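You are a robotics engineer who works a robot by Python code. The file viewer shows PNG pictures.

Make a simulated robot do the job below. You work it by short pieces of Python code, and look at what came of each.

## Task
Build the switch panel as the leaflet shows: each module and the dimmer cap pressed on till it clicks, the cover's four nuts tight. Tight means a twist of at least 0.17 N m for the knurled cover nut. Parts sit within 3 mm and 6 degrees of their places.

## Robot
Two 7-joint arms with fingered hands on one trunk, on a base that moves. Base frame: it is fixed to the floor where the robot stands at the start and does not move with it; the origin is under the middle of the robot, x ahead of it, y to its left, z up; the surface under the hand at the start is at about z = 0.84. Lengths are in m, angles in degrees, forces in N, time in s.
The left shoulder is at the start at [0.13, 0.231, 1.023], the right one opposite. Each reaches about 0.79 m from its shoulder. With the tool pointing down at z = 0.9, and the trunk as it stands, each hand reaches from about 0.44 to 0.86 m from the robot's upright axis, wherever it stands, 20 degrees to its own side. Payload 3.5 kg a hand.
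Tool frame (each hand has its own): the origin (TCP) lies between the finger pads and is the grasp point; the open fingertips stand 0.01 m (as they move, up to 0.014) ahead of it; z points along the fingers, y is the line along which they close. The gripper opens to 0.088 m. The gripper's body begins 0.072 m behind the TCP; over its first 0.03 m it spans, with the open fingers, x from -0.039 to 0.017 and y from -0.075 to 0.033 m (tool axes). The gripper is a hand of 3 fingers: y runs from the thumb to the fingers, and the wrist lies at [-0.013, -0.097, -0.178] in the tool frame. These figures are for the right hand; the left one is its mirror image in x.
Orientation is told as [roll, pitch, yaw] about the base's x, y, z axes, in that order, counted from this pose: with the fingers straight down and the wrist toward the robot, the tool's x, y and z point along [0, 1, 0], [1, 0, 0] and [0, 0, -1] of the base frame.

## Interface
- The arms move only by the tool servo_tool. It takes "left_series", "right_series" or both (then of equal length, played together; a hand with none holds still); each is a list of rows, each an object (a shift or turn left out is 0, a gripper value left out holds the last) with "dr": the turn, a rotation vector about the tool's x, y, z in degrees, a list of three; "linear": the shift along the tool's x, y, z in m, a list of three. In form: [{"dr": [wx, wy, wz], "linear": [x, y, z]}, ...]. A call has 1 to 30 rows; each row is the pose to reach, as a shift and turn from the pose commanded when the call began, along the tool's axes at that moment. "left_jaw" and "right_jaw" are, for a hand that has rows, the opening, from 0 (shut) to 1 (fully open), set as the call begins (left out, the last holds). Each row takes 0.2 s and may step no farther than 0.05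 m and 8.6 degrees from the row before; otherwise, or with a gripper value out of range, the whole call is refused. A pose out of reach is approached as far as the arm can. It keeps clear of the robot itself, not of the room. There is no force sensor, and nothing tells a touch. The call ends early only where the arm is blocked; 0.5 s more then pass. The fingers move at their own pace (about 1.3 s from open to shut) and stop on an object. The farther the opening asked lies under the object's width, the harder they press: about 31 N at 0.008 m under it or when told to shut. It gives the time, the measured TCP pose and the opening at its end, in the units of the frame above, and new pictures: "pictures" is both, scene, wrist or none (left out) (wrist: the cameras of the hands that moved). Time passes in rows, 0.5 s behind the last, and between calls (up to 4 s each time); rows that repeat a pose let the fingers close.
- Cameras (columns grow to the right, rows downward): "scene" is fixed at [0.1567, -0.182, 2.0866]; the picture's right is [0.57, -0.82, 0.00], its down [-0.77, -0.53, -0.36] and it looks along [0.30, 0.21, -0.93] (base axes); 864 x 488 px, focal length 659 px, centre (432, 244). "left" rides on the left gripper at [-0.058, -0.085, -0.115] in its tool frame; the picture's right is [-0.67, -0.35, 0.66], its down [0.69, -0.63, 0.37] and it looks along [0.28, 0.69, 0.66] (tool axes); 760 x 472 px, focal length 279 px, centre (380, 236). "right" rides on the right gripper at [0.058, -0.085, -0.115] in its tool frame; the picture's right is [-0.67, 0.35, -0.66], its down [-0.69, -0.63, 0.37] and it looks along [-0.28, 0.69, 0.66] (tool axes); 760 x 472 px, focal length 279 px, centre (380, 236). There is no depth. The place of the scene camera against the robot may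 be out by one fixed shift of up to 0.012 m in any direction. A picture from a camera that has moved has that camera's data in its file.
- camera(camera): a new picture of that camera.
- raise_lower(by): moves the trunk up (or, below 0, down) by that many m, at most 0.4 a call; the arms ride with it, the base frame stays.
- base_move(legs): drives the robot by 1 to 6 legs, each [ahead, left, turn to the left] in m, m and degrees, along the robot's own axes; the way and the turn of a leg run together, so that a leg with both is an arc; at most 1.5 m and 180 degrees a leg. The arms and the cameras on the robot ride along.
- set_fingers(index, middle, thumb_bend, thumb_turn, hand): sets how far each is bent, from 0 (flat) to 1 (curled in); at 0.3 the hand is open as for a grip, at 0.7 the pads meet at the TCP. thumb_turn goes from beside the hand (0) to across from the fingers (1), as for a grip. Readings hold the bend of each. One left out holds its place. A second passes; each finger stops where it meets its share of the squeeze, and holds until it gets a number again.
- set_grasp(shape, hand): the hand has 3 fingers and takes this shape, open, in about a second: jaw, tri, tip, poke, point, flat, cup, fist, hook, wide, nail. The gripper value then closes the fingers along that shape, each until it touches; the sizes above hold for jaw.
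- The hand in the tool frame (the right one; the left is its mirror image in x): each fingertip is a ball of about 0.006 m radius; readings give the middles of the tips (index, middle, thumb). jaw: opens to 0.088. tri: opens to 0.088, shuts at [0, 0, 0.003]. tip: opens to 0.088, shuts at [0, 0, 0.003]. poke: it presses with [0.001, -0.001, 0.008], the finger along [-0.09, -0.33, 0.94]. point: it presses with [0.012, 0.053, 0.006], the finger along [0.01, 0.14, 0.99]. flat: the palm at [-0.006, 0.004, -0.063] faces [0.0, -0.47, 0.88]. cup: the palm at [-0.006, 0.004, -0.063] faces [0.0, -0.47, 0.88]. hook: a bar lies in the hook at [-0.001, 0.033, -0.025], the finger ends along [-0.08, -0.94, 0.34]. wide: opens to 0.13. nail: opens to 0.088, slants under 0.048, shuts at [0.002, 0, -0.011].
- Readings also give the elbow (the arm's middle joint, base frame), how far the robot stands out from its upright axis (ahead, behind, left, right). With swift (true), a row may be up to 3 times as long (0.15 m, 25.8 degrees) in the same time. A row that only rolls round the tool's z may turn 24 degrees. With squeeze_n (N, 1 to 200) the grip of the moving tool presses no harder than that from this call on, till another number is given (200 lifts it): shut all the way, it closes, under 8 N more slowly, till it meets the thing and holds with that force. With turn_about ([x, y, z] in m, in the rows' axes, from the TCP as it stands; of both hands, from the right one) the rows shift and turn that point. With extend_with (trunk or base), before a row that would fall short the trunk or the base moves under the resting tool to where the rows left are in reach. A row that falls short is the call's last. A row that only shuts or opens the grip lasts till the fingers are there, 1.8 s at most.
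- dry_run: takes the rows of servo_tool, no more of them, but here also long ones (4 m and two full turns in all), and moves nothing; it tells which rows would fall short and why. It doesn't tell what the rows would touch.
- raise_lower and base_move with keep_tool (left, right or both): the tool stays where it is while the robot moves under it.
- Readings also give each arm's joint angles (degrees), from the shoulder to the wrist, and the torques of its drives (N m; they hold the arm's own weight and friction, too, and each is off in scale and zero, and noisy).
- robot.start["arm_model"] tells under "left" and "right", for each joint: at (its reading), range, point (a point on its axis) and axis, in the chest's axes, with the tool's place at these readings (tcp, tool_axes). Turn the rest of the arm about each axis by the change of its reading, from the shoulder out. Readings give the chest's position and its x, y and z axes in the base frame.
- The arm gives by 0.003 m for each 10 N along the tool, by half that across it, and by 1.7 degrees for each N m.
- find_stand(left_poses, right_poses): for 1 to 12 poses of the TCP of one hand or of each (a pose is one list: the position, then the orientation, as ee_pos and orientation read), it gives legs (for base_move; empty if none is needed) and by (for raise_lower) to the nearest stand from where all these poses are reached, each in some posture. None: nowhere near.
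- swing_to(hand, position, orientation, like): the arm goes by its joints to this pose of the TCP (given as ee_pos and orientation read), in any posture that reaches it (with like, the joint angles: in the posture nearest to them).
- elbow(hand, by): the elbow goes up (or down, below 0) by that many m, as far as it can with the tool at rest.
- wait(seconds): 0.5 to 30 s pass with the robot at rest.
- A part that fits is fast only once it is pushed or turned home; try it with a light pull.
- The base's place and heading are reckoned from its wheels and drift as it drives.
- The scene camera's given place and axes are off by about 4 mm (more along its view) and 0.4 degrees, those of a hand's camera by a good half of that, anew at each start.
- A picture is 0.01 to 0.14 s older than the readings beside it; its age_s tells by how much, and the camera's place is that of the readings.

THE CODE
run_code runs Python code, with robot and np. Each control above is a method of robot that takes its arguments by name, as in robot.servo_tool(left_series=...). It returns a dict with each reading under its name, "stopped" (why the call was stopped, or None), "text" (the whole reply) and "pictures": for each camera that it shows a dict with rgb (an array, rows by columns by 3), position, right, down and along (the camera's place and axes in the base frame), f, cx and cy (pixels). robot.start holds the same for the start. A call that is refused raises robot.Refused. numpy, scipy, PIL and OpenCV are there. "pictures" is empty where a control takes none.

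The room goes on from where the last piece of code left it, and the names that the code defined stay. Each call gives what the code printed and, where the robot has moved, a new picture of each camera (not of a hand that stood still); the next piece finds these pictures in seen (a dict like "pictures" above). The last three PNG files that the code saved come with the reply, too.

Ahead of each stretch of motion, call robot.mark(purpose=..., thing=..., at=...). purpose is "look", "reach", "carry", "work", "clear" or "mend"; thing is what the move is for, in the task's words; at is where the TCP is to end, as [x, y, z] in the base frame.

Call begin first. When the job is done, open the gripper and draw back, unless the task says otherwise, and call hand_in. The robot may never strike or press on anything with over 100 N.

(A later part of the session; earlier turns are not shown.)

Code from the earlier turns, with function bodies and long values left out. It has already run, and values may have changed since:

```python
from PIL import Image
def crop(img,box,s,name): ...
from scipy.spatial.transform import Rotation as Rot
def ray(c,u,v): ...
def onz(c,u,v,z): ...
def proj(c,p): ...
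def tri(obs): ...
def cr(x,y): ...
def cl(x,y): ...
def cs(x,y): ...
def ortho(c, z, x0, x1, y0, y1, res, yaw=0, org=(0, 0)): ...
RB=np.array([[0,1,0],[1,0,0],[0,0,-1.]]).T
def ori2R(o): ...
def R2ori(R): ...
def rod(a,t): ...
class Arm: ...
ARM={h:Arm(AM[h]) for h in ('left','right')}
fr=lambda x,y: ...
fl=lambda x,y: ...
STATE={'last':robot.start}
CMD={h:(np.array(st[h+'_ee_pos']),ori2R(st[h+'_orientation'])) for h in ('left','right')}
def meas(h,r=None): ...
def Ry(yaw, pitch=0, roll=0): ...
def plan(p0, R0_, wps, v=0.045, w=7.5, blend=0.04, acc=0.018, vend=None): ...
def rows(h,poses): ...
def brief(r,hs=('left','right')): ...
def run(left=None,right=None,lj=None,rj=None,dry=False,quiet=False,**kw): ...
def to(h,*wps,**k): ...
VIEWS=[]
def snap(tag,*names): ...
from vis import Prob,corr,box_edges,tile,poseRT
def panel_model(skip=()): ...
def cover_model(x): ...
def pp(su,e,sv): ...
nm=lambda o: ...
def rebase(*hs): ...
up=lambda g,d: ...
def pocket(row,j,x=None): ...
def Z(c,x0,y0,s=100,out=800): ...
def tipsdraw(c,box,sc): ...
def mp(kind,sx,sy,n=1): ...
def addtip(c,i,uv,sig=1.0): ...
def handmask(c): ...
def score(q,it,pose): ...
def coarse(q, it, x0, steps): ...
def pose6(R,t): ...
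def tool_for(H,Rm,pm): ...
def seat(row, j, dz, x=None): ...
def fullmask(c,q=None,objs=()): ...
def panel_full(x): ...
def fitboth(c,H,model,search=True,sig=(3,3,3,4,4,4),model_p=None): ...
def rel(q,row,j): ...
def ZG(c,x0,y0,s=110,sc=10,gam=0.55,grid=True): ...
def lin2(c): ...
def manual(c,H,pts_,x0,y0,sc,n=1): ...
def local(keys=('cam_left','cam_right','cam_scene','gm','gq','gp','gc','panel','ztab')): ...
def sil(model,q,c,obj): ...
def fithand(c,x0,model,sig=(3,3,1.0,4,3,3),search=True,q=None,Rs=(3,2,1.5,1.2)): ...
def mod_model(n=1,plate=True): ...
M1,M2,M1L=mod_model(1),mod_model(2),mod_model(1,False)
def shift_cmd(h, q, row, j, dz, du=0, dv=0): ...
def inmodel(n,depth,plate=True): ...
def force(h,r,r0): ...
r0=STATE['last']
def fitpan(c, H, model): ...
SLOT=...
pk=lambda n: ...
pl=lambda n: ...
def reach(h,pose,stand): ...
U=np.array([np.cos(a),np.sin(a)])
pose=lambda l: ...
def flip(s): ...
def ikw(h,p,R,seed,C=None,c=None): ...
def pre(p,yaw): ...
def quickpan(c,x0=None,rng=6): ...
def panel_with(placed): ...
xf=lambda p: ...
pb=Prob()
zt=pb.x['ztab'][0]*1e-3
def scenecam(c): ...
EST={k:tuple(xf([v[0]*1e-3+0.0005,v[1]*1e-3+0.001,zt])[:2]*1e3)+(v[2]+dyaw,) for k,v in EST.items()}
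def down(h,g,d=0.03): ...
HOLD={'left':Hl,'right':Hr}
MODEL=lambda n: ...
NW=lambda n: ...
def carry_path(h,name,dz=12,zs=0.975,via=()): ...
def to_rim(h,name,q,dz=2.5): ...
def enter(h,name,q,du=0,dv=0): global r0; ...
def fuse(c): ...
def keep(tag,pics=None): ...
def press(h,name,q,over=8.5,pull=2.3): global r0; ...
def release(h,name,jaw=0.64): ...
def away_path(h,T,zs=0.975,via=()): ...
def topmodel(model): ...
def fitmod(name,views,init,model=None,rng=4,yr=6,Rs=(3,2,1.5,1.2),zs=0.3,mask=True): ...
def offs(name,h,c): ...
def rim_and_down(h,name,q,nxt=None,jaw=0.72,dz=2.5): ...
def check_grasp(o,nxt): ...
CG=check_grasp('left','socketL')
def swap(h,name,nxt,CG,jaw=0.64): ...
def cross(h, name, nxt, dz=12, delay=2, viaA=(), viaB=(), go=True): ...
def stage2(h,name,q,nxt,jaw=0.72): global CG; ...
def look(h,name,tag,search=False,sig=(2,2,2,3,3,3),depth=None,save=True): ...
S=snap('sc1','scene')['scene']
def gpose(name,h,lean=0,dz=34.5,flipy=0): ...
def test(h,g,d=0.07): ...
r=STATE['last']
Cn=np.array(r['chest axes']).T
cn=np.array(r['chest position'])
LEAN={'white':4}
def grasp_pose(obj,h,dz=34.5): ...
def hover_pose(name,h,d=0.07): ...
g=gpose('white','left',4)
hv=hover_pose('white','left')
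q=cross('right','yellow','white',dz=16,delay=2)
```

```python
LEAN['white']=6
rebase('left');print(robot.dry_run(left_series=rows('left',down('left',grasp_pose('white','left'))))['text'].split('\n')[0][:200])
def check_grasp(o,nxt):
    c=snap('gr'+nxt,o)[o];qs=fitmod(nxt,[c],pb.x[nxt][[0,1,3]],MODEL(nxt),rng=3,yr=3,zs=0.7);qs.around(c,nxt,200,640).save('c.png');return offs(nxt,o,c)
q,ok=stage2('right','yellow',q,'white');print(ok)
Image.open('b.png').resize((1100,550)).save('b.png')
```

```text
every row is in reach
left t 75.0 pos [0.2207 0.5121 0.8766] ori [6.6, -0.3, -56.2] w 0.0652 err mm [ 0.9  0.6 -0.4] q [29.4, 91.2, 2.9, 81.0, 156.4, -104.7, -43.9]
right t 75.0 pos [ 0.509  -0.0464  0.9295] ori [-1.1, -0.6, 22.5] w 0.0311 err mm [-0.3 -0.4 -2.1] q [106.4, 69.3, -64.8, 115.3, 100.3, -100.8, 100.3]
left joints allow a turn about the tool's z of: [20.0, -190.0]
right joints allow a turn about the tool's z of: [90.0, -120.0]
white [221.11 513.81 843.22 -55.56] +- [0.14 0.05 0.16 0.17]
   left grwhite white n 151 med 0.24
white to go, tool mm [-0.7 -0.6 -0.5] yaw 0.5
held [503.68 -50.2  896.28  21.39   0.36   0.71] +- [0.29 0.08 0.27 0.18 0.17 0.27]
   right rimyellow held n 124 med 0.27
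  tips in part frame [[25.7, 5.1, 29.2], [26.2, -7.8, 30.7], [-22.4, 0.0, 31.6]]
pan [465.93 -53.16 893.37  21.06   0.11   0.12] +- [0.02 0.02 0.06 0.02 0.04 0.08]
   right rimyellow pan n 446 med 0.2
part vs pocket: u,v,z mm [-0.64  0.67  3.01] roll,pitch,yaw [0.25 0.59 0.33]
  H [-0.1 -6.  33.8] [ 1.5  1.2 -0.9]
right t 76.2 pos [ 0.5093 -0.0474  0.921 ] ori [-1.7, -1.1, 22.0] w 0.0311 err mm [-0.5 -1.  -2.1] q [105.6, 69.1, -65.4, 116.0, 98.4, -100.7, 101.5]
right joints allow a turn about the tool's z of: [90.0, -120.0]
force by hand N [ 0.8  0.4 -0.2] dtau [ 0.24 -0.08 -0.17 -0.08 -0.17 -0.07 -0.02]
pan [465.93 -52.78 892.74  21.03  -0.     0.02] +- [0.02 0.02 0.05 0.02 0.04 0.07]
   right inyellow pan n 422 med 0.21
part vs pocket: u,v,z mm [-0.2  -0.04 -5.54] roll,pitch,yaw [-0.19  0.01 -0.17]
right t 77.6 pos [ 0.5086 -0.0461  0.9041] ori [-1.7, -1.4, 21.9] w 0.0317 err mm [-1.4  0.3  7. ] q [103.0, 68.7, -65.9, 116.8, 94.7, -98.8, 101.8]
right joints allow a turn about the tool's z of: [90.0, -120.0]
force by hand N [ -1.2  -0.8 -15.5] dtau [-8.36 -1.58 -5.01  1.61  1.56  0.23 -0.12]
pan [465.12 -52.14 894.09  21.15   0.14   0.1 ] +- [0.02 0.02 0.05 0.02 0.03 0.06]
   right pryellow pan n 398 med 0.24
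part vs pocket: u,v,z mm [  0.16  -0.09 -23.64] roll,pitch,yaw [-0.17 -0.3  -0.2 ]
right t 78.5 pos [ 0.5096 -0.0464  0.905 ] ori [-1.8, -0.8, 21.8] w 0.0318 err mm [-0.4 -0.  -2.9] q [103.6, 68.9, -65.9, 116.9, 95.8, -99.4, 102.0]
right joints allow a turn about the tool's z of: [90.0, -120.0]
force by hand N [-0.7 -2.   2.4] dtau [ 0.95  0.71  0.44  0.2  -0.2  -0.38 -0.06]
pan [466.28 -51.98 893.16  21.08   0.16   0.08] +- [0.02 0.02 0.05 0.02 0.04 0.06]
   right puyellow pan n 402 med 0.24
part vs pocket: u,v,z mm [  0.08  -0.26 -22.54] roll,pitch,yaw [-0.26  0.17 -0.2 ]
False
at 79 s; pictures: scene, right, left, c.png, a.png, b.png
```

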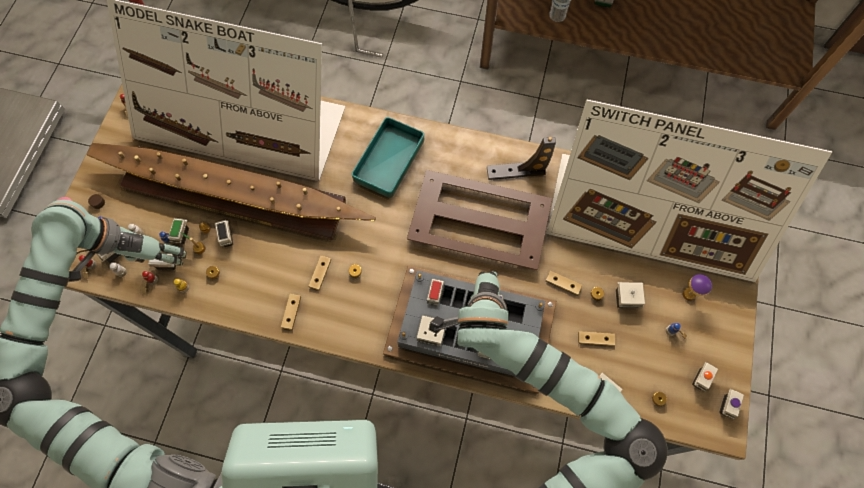

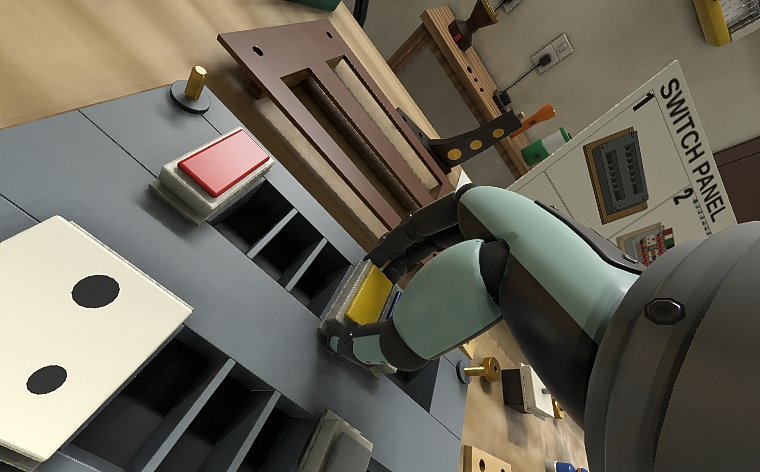

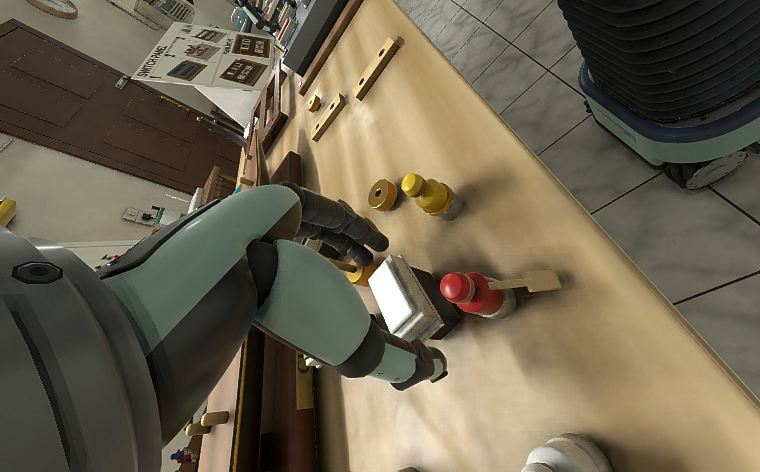

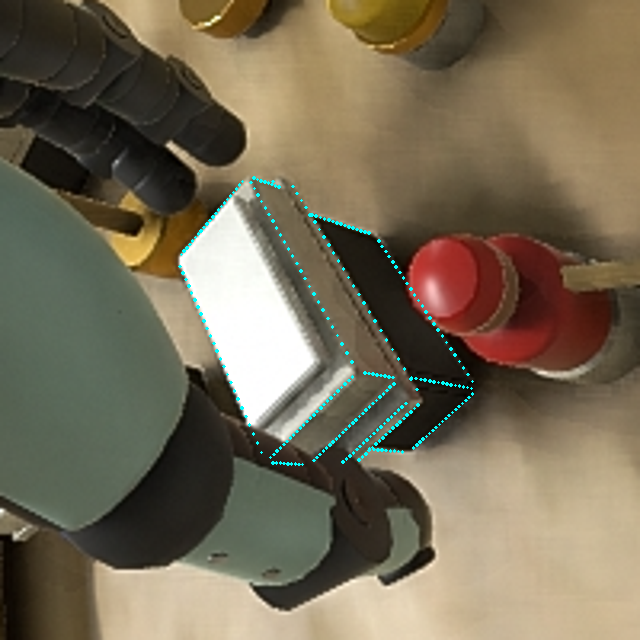

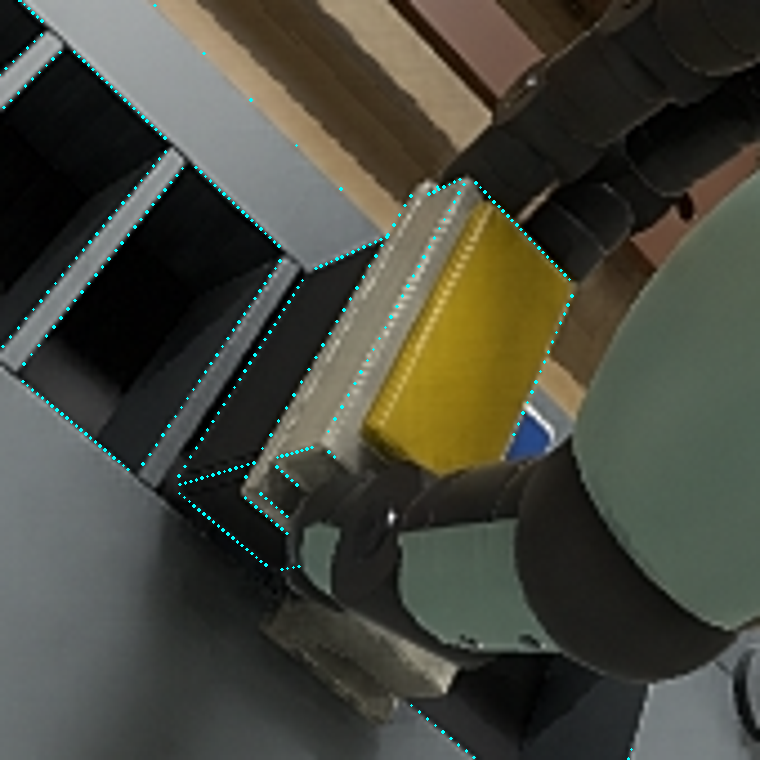

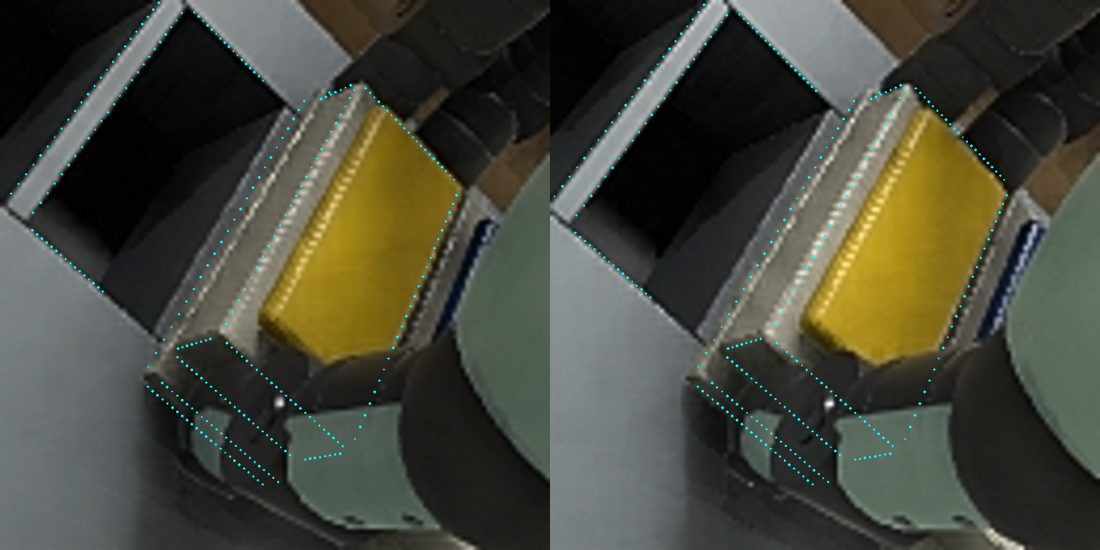

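```python
def repull(h,name,mm=2):
    r=run(**{h:[up(CMD[h],mm*0.5e-3),up(CMD[h],mm*1e-3)]});F=force(h,r,r0)
    c=snap('pu2'+name,h)[h];q=fitpan(c,HOLD[h],inmodel(NW(name),23,MODEL(name) is M1));d,e=rel(q,*SLOT[name]);return F[2]>3.5 and d[2]<-21.3
press.__defaults__=(9.0,3.3)
ok=repull('right','yellow');print(ok)
if ok: swap('right','yellow','white',CG)
```

```text
right t 79.4 pos [ 0.5092 -0.0468  0.9064] ori [-1.5, -1.1, 21.9] w 0.0317 err mm [-0.8 -0.4 -3.5] q [103.5, 69.1, -65.8, 117.3, 95.5, -99.3, 102.2]
right joints allow a turn about the tool's z of: [90.0, -120.0]
force by hand N [ 0.5 -1.7  6.4] dtau [ 2.58  1.69  2.1  -0.38 -0.77 -0.4  -0.01]
pan [465.69 -52.55 893.66  21.01   0.24   0.15] +- [0.02 0.02 0.05 0.02 0.04 0.06]
   right pu2yellow pan n 408 med 0.25
part vs pocket: u,v,z mm [  0.17  -0.5  -21.64] roll,pitch,yaw [-0.15 -0.19 -0.24]
True
left t 81.8 pos [0.2221 0.5117 0.8759] ori [6.6, -0.3, -56.2] w 0.0318 err mm [ 2.3  0.2 -1.1] q [29.5, 91.2, 2.8, 81.0, 156.3, -104.7, -43.9]
right t 81.8 pos [ 0.5097 -0.0479  0.9072] ori [-1.6, -1.5, 21.9] w 0.0561 err mm [-0.3 -1.5 -2.7] q [103.8, 69.0, -65.7, 117.0, 95.7, -99.4, 102.0]
left joints allow a turn about the tool's z of: [20.0, -190.0]
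right joints allow a turn about the tool's z of: [90.0, -120.0]
[[-0.0048, 0.0204, 0.0028], [0.0101, 0.0214, 0.0027], [0.0008, -0.028, 0.0031]]
held [219.7  516.27 843.26 -54.35  -0.37   0.63] +- [0.19 0.11 0.19 0.17 0.23 0.19]
   left clwhite held n 123 med 0.24
  tips in part frame [[24.9, -6.2, 30.3], [26.3, 8.6, 32.2], [-23.3, 0.9, 29.9]]
  H [-3.  -5.1 33.1]
at 82 s; pictures: scene, right, left, c.png
```

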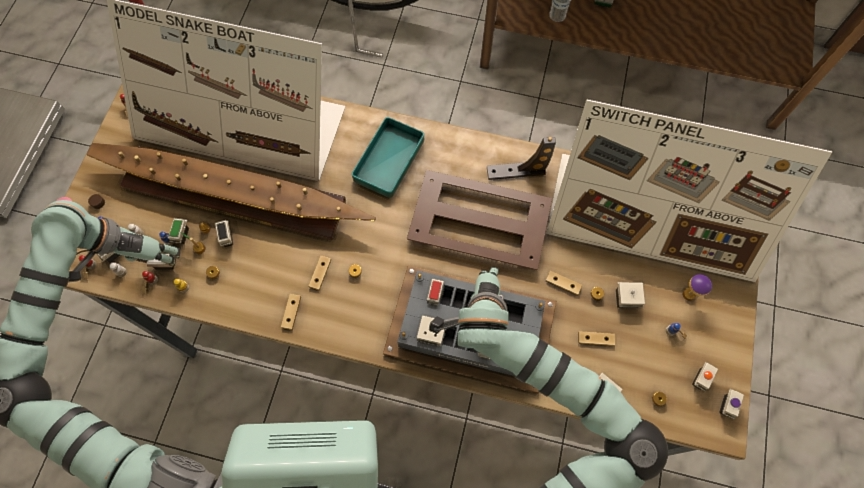

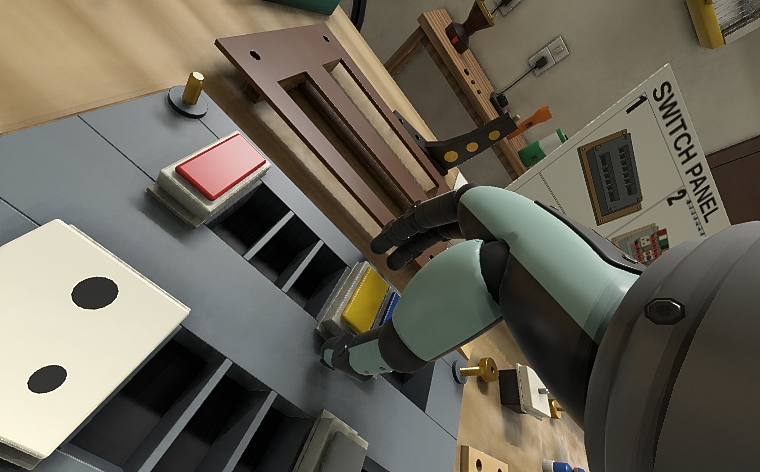

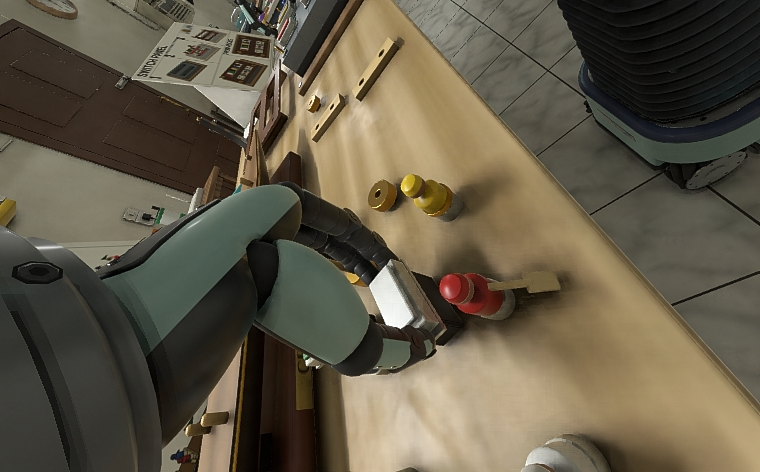

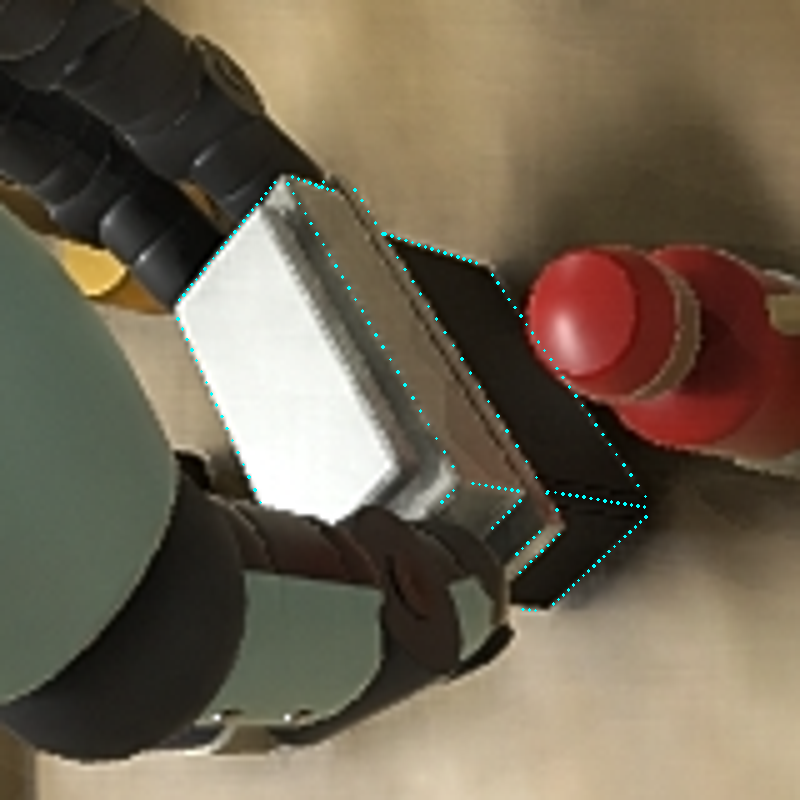

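```python
LIFT={'white':Ry(-53,0,12)}
def carry_path(h,name,dz=12,zs=0.975,via=()):
    T=tool_for(HOLD[h],*seat(*SLOT[name],dz));p0,R0_=CMD[h]
    mid=T[0].copy();mid[2]=max(zs,T[0][2]+0.035)
    return to(h,(np.r_[p0[:2],zs-0.005],LIFT.get(name)),*via,(mid,T[1]),T,v=0.048,acc=0.012,vend=0.008,blend=0.035,w=8)
q=cross('left','white','purple',dz=16,delay=1)
```

```text
21 rows; every row is in reach
left fingertips at the last pose, as now bent (base frame): [[0.507, 0.02, 0.939], [0.502, 0.033, 0.941], [0.459, 0.008, 0.939]]
right fingertips at the last pose, as now bent (base frame): [[0.652, -0.505, 0.942], [0.654, -0.52, 0.943], [0.585, -0.521, 0.945]]
left t 87.2 pos [0.4865 0.0153 0.9424] ori [7.1, -0.6, 19.2] w 0.0316 err mm [ 0.9  0.8 -0.5] q [123.0, 24.6, -72.5, 81.7, 104.8, -117.0, 117.1]
right t 87.2 pos [ 0.6187 -0.5138  0.9463] ori [0.2, 0.2, 9.5] w 0.0561 err mm [-0.7  2.  -0.8] q [84.0, 115.2, -68.0, 76.5, 130.5, -65.8, 12.9]
left joints allow a turn about the tool's z of: [120.0, -40.0]
right joints allow a turn about the tool's z of: [110.0, -40.0]
held [480.78  14.41 909.61  20.16  -0.82   0.59] +- [0.16 0.17 0.2  0.15 0.15 0.21]
   left hovwhite held n 130 med 0.14
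  tips in part frame [[25.3, -5.5, 31.0], [26.6, 7.8, 32.2], [-22.8, 0.9, 29.6]]
pan [466.98 -53.15 893.64  20.97   0.12   0.11] +- [0.01 0.02 0.05 0.02 0.04 0.07]
   left hovwhite pan n 465 med 0.19
part vs pocket: u,v,z mm [ 0.11  0.78 15.91] roll,pitch,yaw [-0.95  0.48 -0.81]
  H [-3.9 -5.8 32.8] [-8.   1.4  0.8]
purple [ 618.15 -520.21  842.67   10.33] +- [0.1  0.07 0.24 0.17]
   right hvpurple purple n 141 med 0.17
at 87 s; pictures: scene, right, left, a.png, c.png
```

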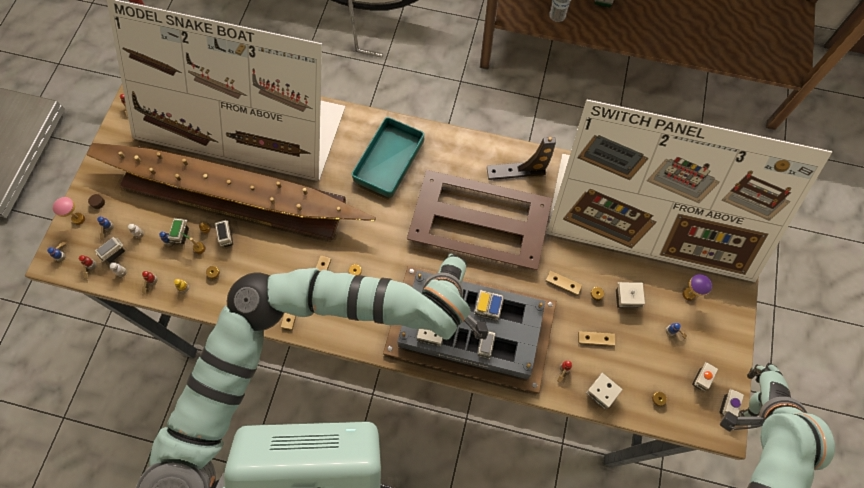

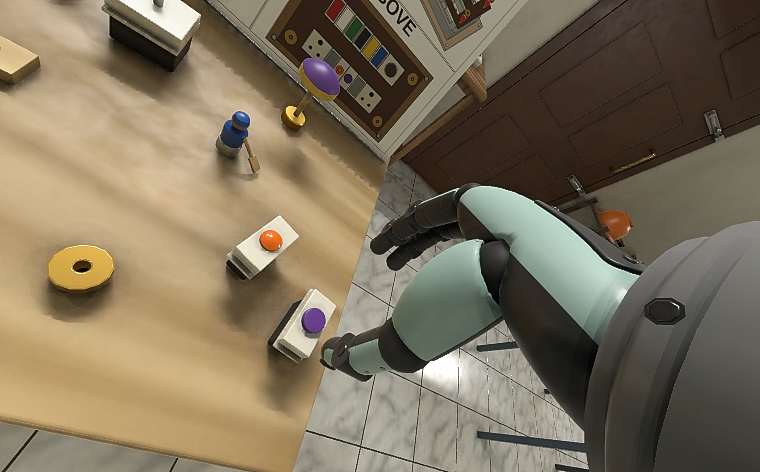

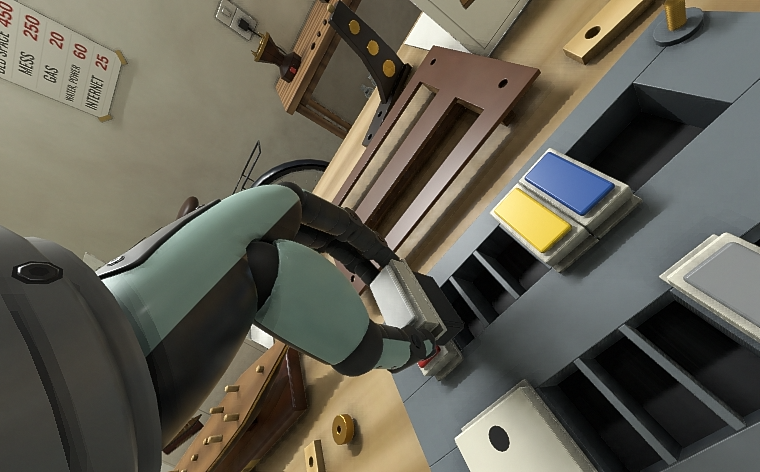

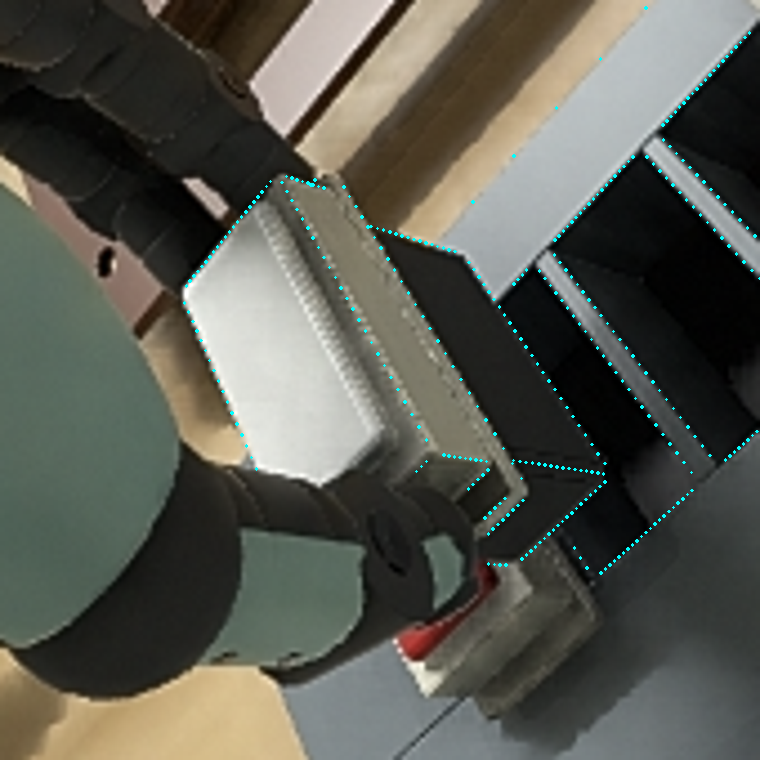

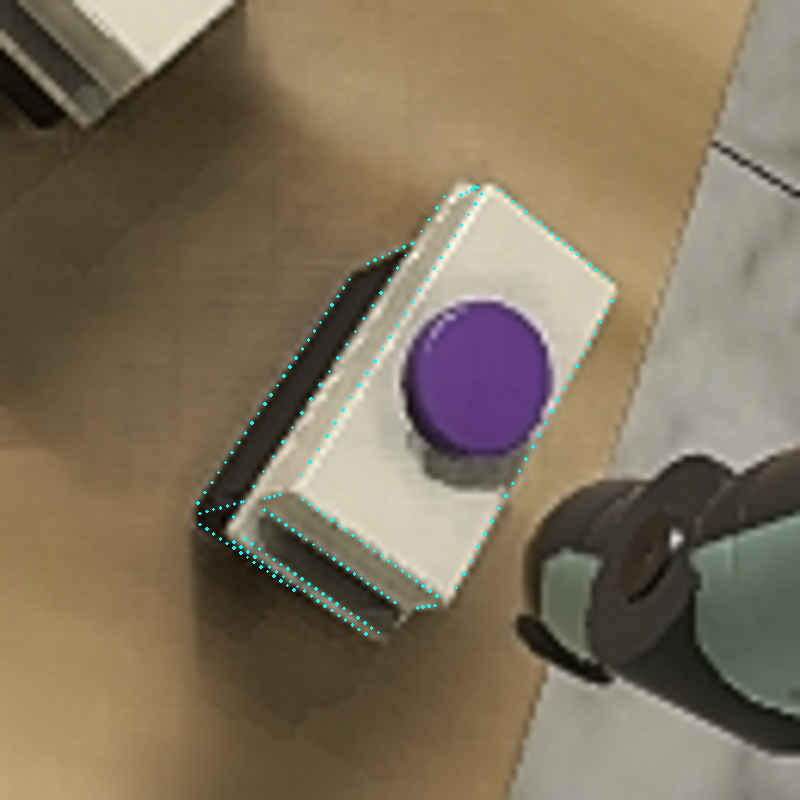

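```python
def finish(h,name,q,nxt,jaw=0.72):
    q,ok=stage2(h,name,q,nxt,jaw);print('held:',ok)
    im=Image.open('b.png');im.resize((im.width*5//8,im.height*5//8)).save('b.png')
    if ok and nxt and np.linalg.norm(CG[0])<0.004 and abs(CG[1])<4:
        swap(h,name,nxt,CG);Image.open('c.png').resize((560,560)).save('c.png')
    return q,ok
q,ok=finish('left','white',q,'purple')
```

```text
left t 88.9 pos [0.4863 0.0144 0.9295] ori [8.0, -0.7, 20.1] w 0.0317 err mm [ 0.7  1.2 -0. ] q [122.5, 23.6, -74.0, 81.7, 104.2, -117.2, 118.8]
right t 88.9 pos [ 0.6201 -0.5192  0.8768] ori [0.2, 0.4, 10.0] w 0.0628 err mm [ 1.2 -0.6 -0.3] q [77.8, 114.9, -74.8, 79.6, 131.3, -50.4, 4.9]
left joints allow a turn about the tool's z of: [120.0, -30.0]
right joints allow a turn about the tool's z of: [120.0, -30.0]
purple [ 618.64 -520.45  841.94   10.43] +- [0.13 0.08 0.21 0.14]
   right grpurple purple n 157 med 0.13
purple to go, tool mm [ 0.7 -0.7  0.4] yaw 0.4
held [481.24  13.21 896.49  22.3    0.44   0.53] +- [0.14 0.16 0.19 0.15 0.14 0.19]
   left rimwhite held n 124 med 0.14
  tips in part frame [[25.4, -5.3, 31.1], [25.7, 7.9, 31.4], [-24.1, 0.2, 29.2]]
pan [467.66 -53.31 893.63  21.     0.09   0.17] +- [0.01 0.02 0.05 0.02 0.04 0.06]
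   left rimwhite pan n 433 med 0.24
part vs pocket: u,v,z mm [-0.4  -0.16  2.88] roll,pitch,yaw [0.35 0.36 1.3 ]
  H [-4.2 -5.9 32.8] [-7.5  1.6  1.9]
left t 89.9 pos [0.4862 0.0152 0.922 ] ori [7.8, -1.1, 19.3] w 0.0317 err mm [0.5 1.7 0.8] q [121.3, 24.1, -74.1, 83.2, 102.1, -115.9, 118.5]
left joints allow a turn about the tool's z of: [120.0, -40.0]
force by hand N [ 2.3  1.6 -1.7] dtau [-1.08  1.15 -0.69 -0.53 -0.27 -0.15 -0.06]
pan [467.04 -53.23 893.68  20.92   0.07   0.27] +- [0.01 0.02 0.04 0.02 0.03 0.05]
   left inwhite pan n 412 med 0.26
part vs pocket: u,v,z mm [-0.52  0.21 -5.13] roll,pitch,yaw [ 0.03 -0.13  0.33]
left t 91.3 pos [0.4848 0.0141 0.9039] ori [7.5, -1.6, 18.7] w 0.0318 err mm [-1.4  0.6  9.7] q [119.1, 23.7, -74.8, 84.0, 98.9, -114.0, 118.3]
left joints allow a turn about the tool's z of: [130.0, -40.0]
force by hand N [  1.6   1.7 -29.1] dtau [-13.74  -4.61  -9.38   2.04   2.04   0.72  -0.09]
pan [466.57 -53.61 893.56  20.95   0.08   0.17] +- [0.02 0.02 0.05 0.02 0.03 0.05]
   left prwhite pan n 393 med 0.26
part vs pocket: u,v,z mm [ -0.47  -0.61 -22.9 ] roll,pitch,yaw [-0.07 -0.37 -0.08]
left t 92.4 pos [0.4847 0.0151 0.9047] ori [7.7, -1.1, 18.6] w 0.0312 err mm [-1.5  1.6 -1.8] q [119.7, 23.9, -74.8, 84.1, 100.1, -114.5, 118.4]
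left joints allow a turn about the tool's z of: [120.0, -40.0]
force by hand N [-2.8  1.8  5.9] dtau [ 2.78  1.76  1.03 -0.05 -0.26 -0.51 -0.01]
pan [466.73 -52.5  893.35  20.93   0.09   0.12] +- [0.02 0.02 0.05 0.02 0.03 0.05]
   left puwhite pan n 393 med 0.26
part vs pocket: u,v,z mm [ -0.61  -0.24 -21.71] roll,pitch,yaw [ 0.1   0.15 -0.17]
held: True
left t 94.6 pos [0.4858 0.0156 0.905 ] ori [7.7, -1.1, 18.6] w 0.059 err mm [-0.4  2.1 -1.5] q [119.7, 23.9, -74.7, 84.1, 100.0, -114.5, 118.3]
right t 94.6 pos [ 0.6198 -0.5191  0.8774] ori [0.2, 0.4, 10.0] w 0.0335 err mm [ 0.9 -0.5  0.3] q [77.8, 114.9, -74.8, 79.6, 131.3, -50.5, 4.9]
left joints allow a turn about the tool's z of: [120.0, -40.0]
right joints allow a turn about the tool's z of: [120.0, -30.0]
[[0.0057, 0.0232, 0.0033], [-0.0087, 0.0246, 0.0032], [-0.0004, -0.025, 0.004]]
held [ 617.58 -520.38  841.63    9.74    0.48    0.34] +- [0.24 0.09 0.29 0.14 0.14 0.24]
   right clpurple held n 120 med 0.14
  tips in part frame [[25.6, 6.6, 32.5], [27.0, -7.8, 32.6], [-22.6, 0.3, 31.9]]
  H [-0.6 -2.3 35.9]
at 95 s; pictures: scene, right, left, a.png, b.png, c.png
```

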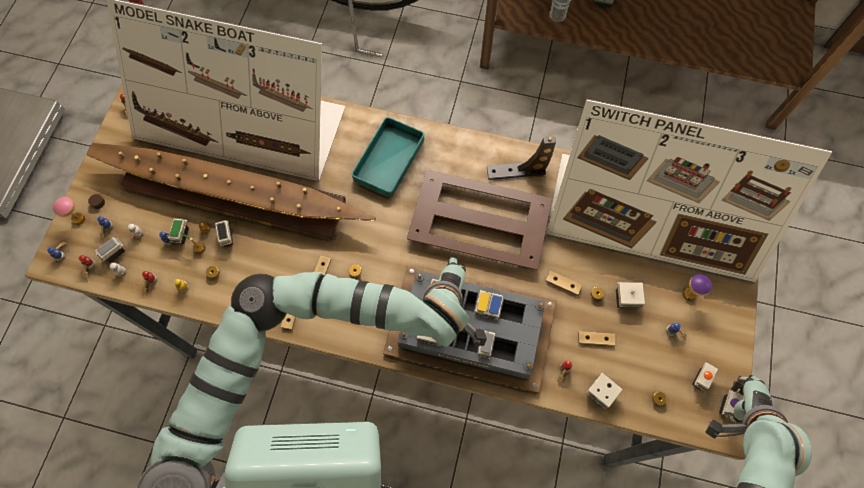

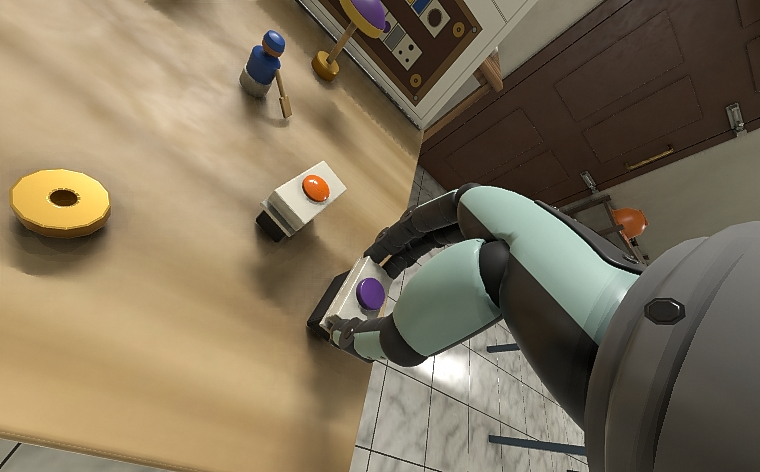

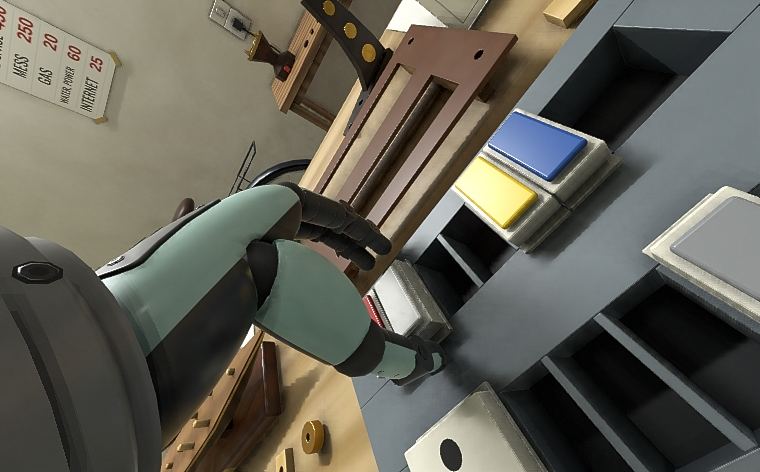

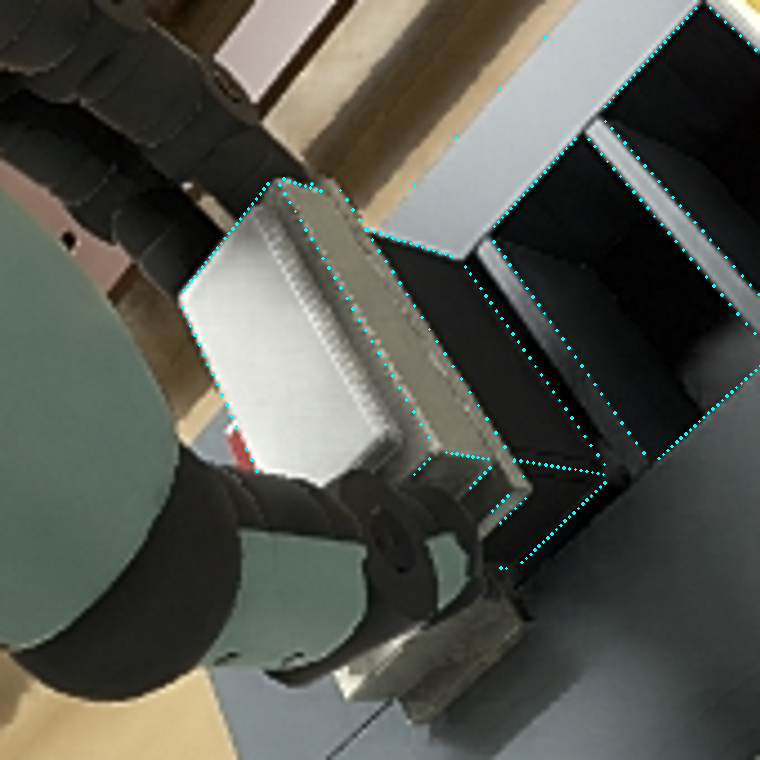

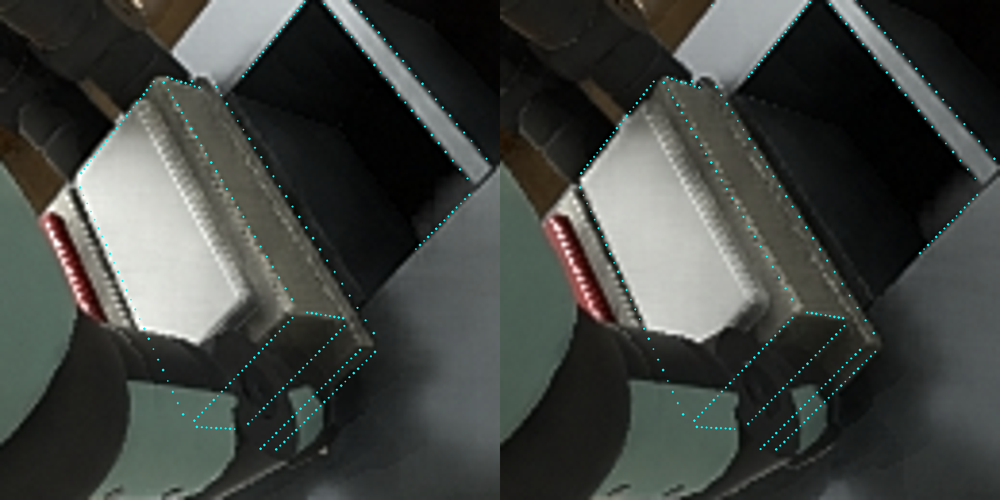

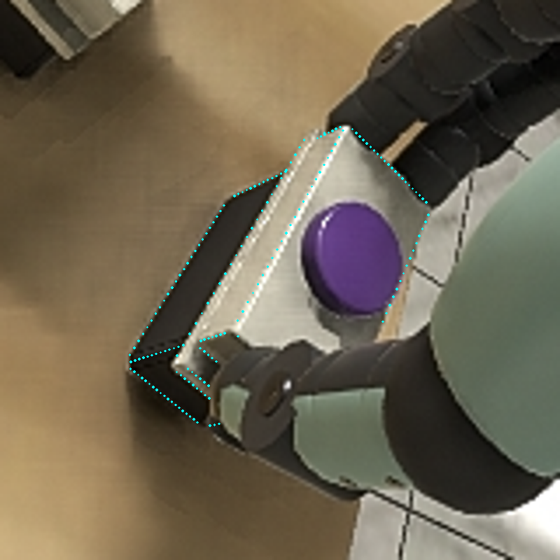

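```python
cw=pb.cam([v for v in VIEWS if v['tag']=='hvwhite'][0])
pole=tri([(cw,386,277),(S,190.8,238.3)]);tip=tri([(cw,397,320),(S,182.5,233.8)]);fin=tri([(cw,382,308),(S,202,225)])
head=onz(S,163.3,235,zt+0.040);redhead=tri([(cw,527,305),(S,20+755/6,160+685/6)])
print(pole,tip,fin,redhead,head,onz(cw,448,357,zt+0.008))
g=gpose('green','left')
for n,p in (('pole',pole[0]),('tip',tip[0]),('finial',fin[0]),('head',head)): print(n,np.round(g[1].T@(p-g[0])*1e3))
g=gpose('black','left')
for n,p in (('pole',pole[0]),('finial',fin[0])): print('black',n,np.round(g[1].T@(p-g[0])*1e3))
cs_=pb.cam([v for v in VIEWS if v['tag']=='hovSL'][0])
for uv in ((275,214),(255,208),(230,201)): print('boat edge',np.round(g[1].T@(onz(S,*uv,zt+0.06)-g[0])*1e3))
tile([Image.fromarray(cw['rgb']).crop((340,230,500,390)).resize((640,640),Image.BICUBIC),Image.fromarray(S['rgb']).crop((150,190,250,290)).resize((640,640),Image.BICUBIC)]).save('a.png')
```

```text
(array([0.2873, 0.4841, 0.895 ]), [array([-1.3,  1.1]), array([0.2, 0.7])]) (array([0.2884, 0.5155, 0.8786]), [array([ 1. , -1.1]), array([-0.2, -0.6])]) (array([0.3254, 0.503 , 0.8646]), [array([-0.6,  0.6]), array([0.1, 0.3])]) (array([0.1847, 0.5134, 0.8781]), [array([-0.9,  0.5]), array([-0. ,  0.3])]) [0.2636 0.5409 0.8826] [0.2611 0.5438 0.8506]
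pole [-33. -26. -18.]
tip [ -6. -10.  -1.]
finial [-35.  17.  13.]
head [ 28. -19.  -6.]
black pole [ 62.  -9. -18.]
black finial [45. 29. 13.]
boat edge [-105.   -3.  -25.]
boat edge [-70.  20. -25.]
boat edge [-25.  48. -25.]
at 95 s; pictures: a.png
```

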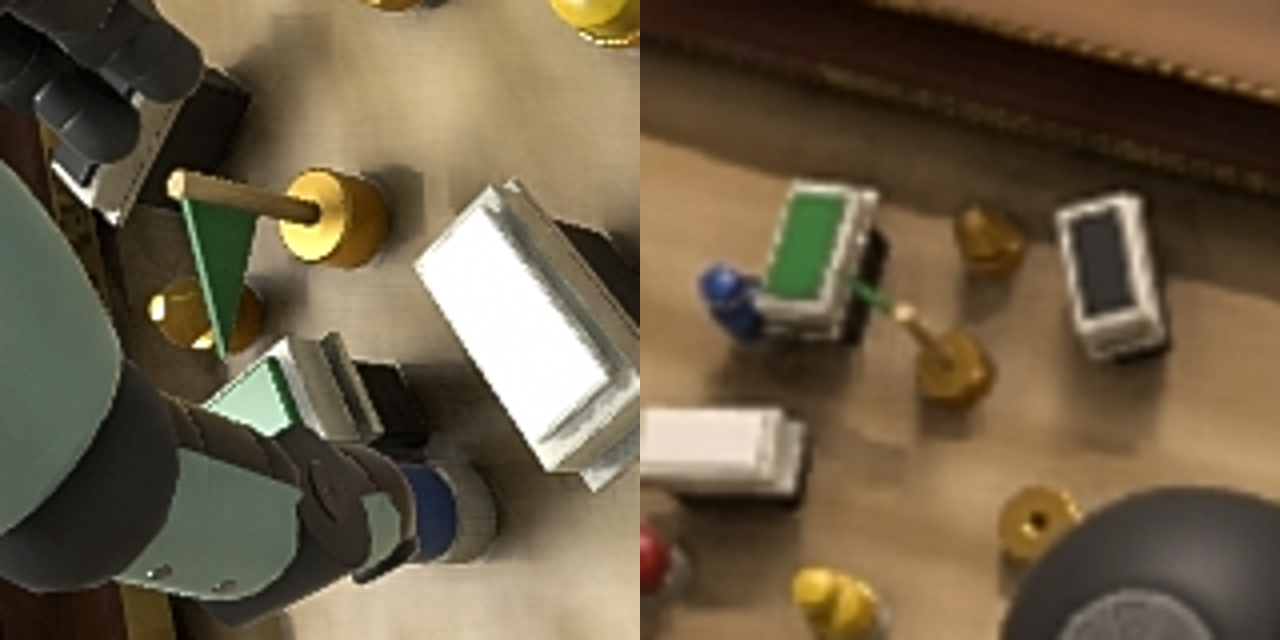

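```python
getv=lambda t:[v for v in VIEWS if v['tag']==t][-1]
for z in (0.880,0.886,0.892): print(z,onz(cw,395.5,320,z),onz(S,183.6,234.5,z))
print('pole base',onz(cw,418.7,283,zt+0.010),onz(S,150+(948-640)/6.4,190+365/6.4,zt+0.010))
c1=getv('hovSL');c2=getv('grsocketL')
a=Image.fromarray(c1['rgb']).crop((200,290,480,472)).resize((1120,728),Image.BICUBIC);a.save('a.png')
ZG(c2,190,270,200,4).save('b.png')
```

```text
0.88 [0.29   0.5164 0.88  ] [0.2877 0.5107 0.88  ]
0.886 [0.2838 0.5171 0.886 ] [0.287  0.5073 0.886 ]
0.892 [0.2776 0.5179 0.892 ] [0.2864 0.5039 0.892 ]
pole base [0.2872 0.4817 0.8526] [0.2875 0.4839 0.8526]
at 95 s; pictures: a.png, b.png
```

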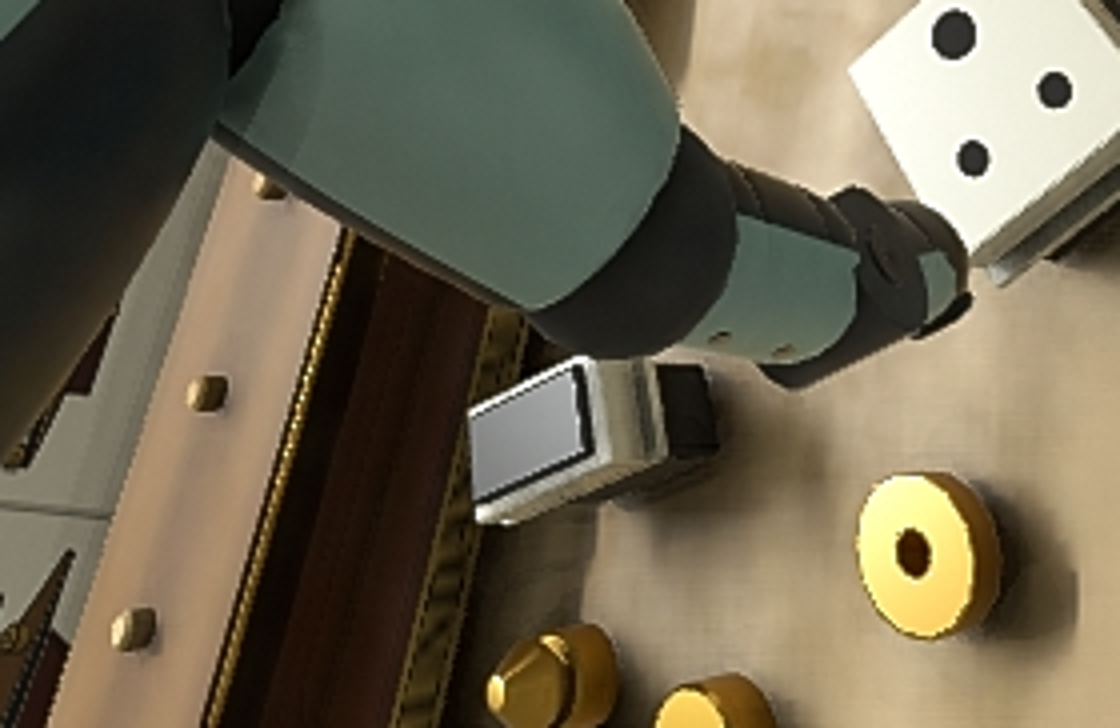

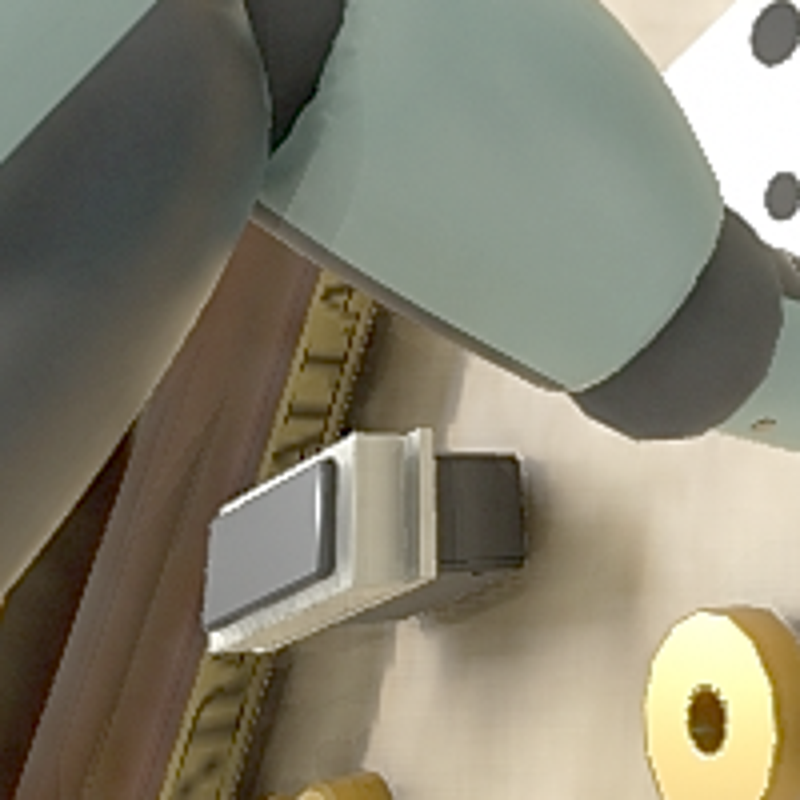

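```python
c1c=pb.cam(c1)
for z in (0.89,0.90,0.91,0.92):
    print(z,[round(float(onz(c1c,*uv,z)[:2]@U),4) for uv in ((286.25,348.75),(252.5,471))],[round(float(onz(S,*uv,z)[:2]@U),4) for uv in ((126.7,172),(257.5,206.7))])
qs=fitmod('black',[c1,c2],EST['black'],M1,rng=6,yr=6);EST['black']=tuple(pb.x['black'][[0,1,3]]);print('black u',pb.x['black'][:2]@U,'green u',np.array(EST['green'][:2])@U)
qs.around(c1,'black',100,500).save('b.png')
EST['green']=(291,528.5,29)
q=cross('right','purple','green',dz=16,delay=2)
```

```text
0.89 [0.551, 0.5503] [0.5464, 0.5399]
0.9 [0.5348, 0.5341] [0.5425, 0.536]
0.91 [0.5185, 0.5179] [0.5387, 0.5322]
0.92 [0.5023, 0.5017] [0.5348, 0.5284]
black [336.24 455.22 842.48  51.27] +- [0.28 0.25 0.25 0.17]
   left hovSL black n 51 med 0.63
   left grsocketL black n 78 med 0.3
black u 475.9755551902765 green u 460.0969961829198
20 rows; every row is in reach
left fingertips at the last pose, as now bent (base frame): [[0.325, 0.539, 0.944], [0.318, 0.552, 0.944], [0.261, 0.51, 0.944]]
right fingertips at the last pose, as now bent (base frame): [[0.455, -0.063, 0.94], [0.462, -0.076, 0.94], [0.413, -0.086, 0.94]]
left t 99.8 pos [0.2923 0.5271 0.9477] ori [-0.1, -0.2, 29.1] w 0.059 err mm [-0.3 -0.6  0.6] q [80.5, 105.5, -51.4, 98.0, 109.9, -74.1, 50.1]
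right t 99.8 pos [ 0.4364 -0.0772  0.9436] ori [-0.7, -0.3, 21.4] w 0.033 err mm [-2.2 -2.  -1.9] q [106.4, 75.4, -59.8, 131.3, 109.4, -109.2, 114.7]
left joints allow a turn about the tool's z of: [80.0, -80.0]
right joints allow a turn about the tool's z of: [90.0, -110.0]
held [433.98 -78.36 907.28  19.38   0.88   0.1 ] +- [0.33 0.08 0.37 0.17 0.16 0.29]
   right hovpurple held n 117 med 0.25
  tips in part frame [[25.5, 6.6, 32.8], [25.9, -7.9, 33.9], [-22.8, 0.6, 33.0]]
pan [466.35 -53.2  893.65  20.92   0.03  -0.06] +- [0.06 0.03 0.09 0.03 0.06 0.07]
   right hovpurple pan n 306 med 0.13
part vs pocket: u,v,z mm [-2.28 -0.47 13.68] roll,pitch,yaw [ 0.85  0.16 -1.54]
  H [ 0.8 -2.8 36.1] [ 1.4  0.4 -1.9]
green [286.74 532.33 843.01  27.91] +- [0.06 0.11 0.27 0.18]
   left hvgreen green n 137 med 0.23
at 100 s; pictures: scene, right, left, b.png, a.png, c.png
```

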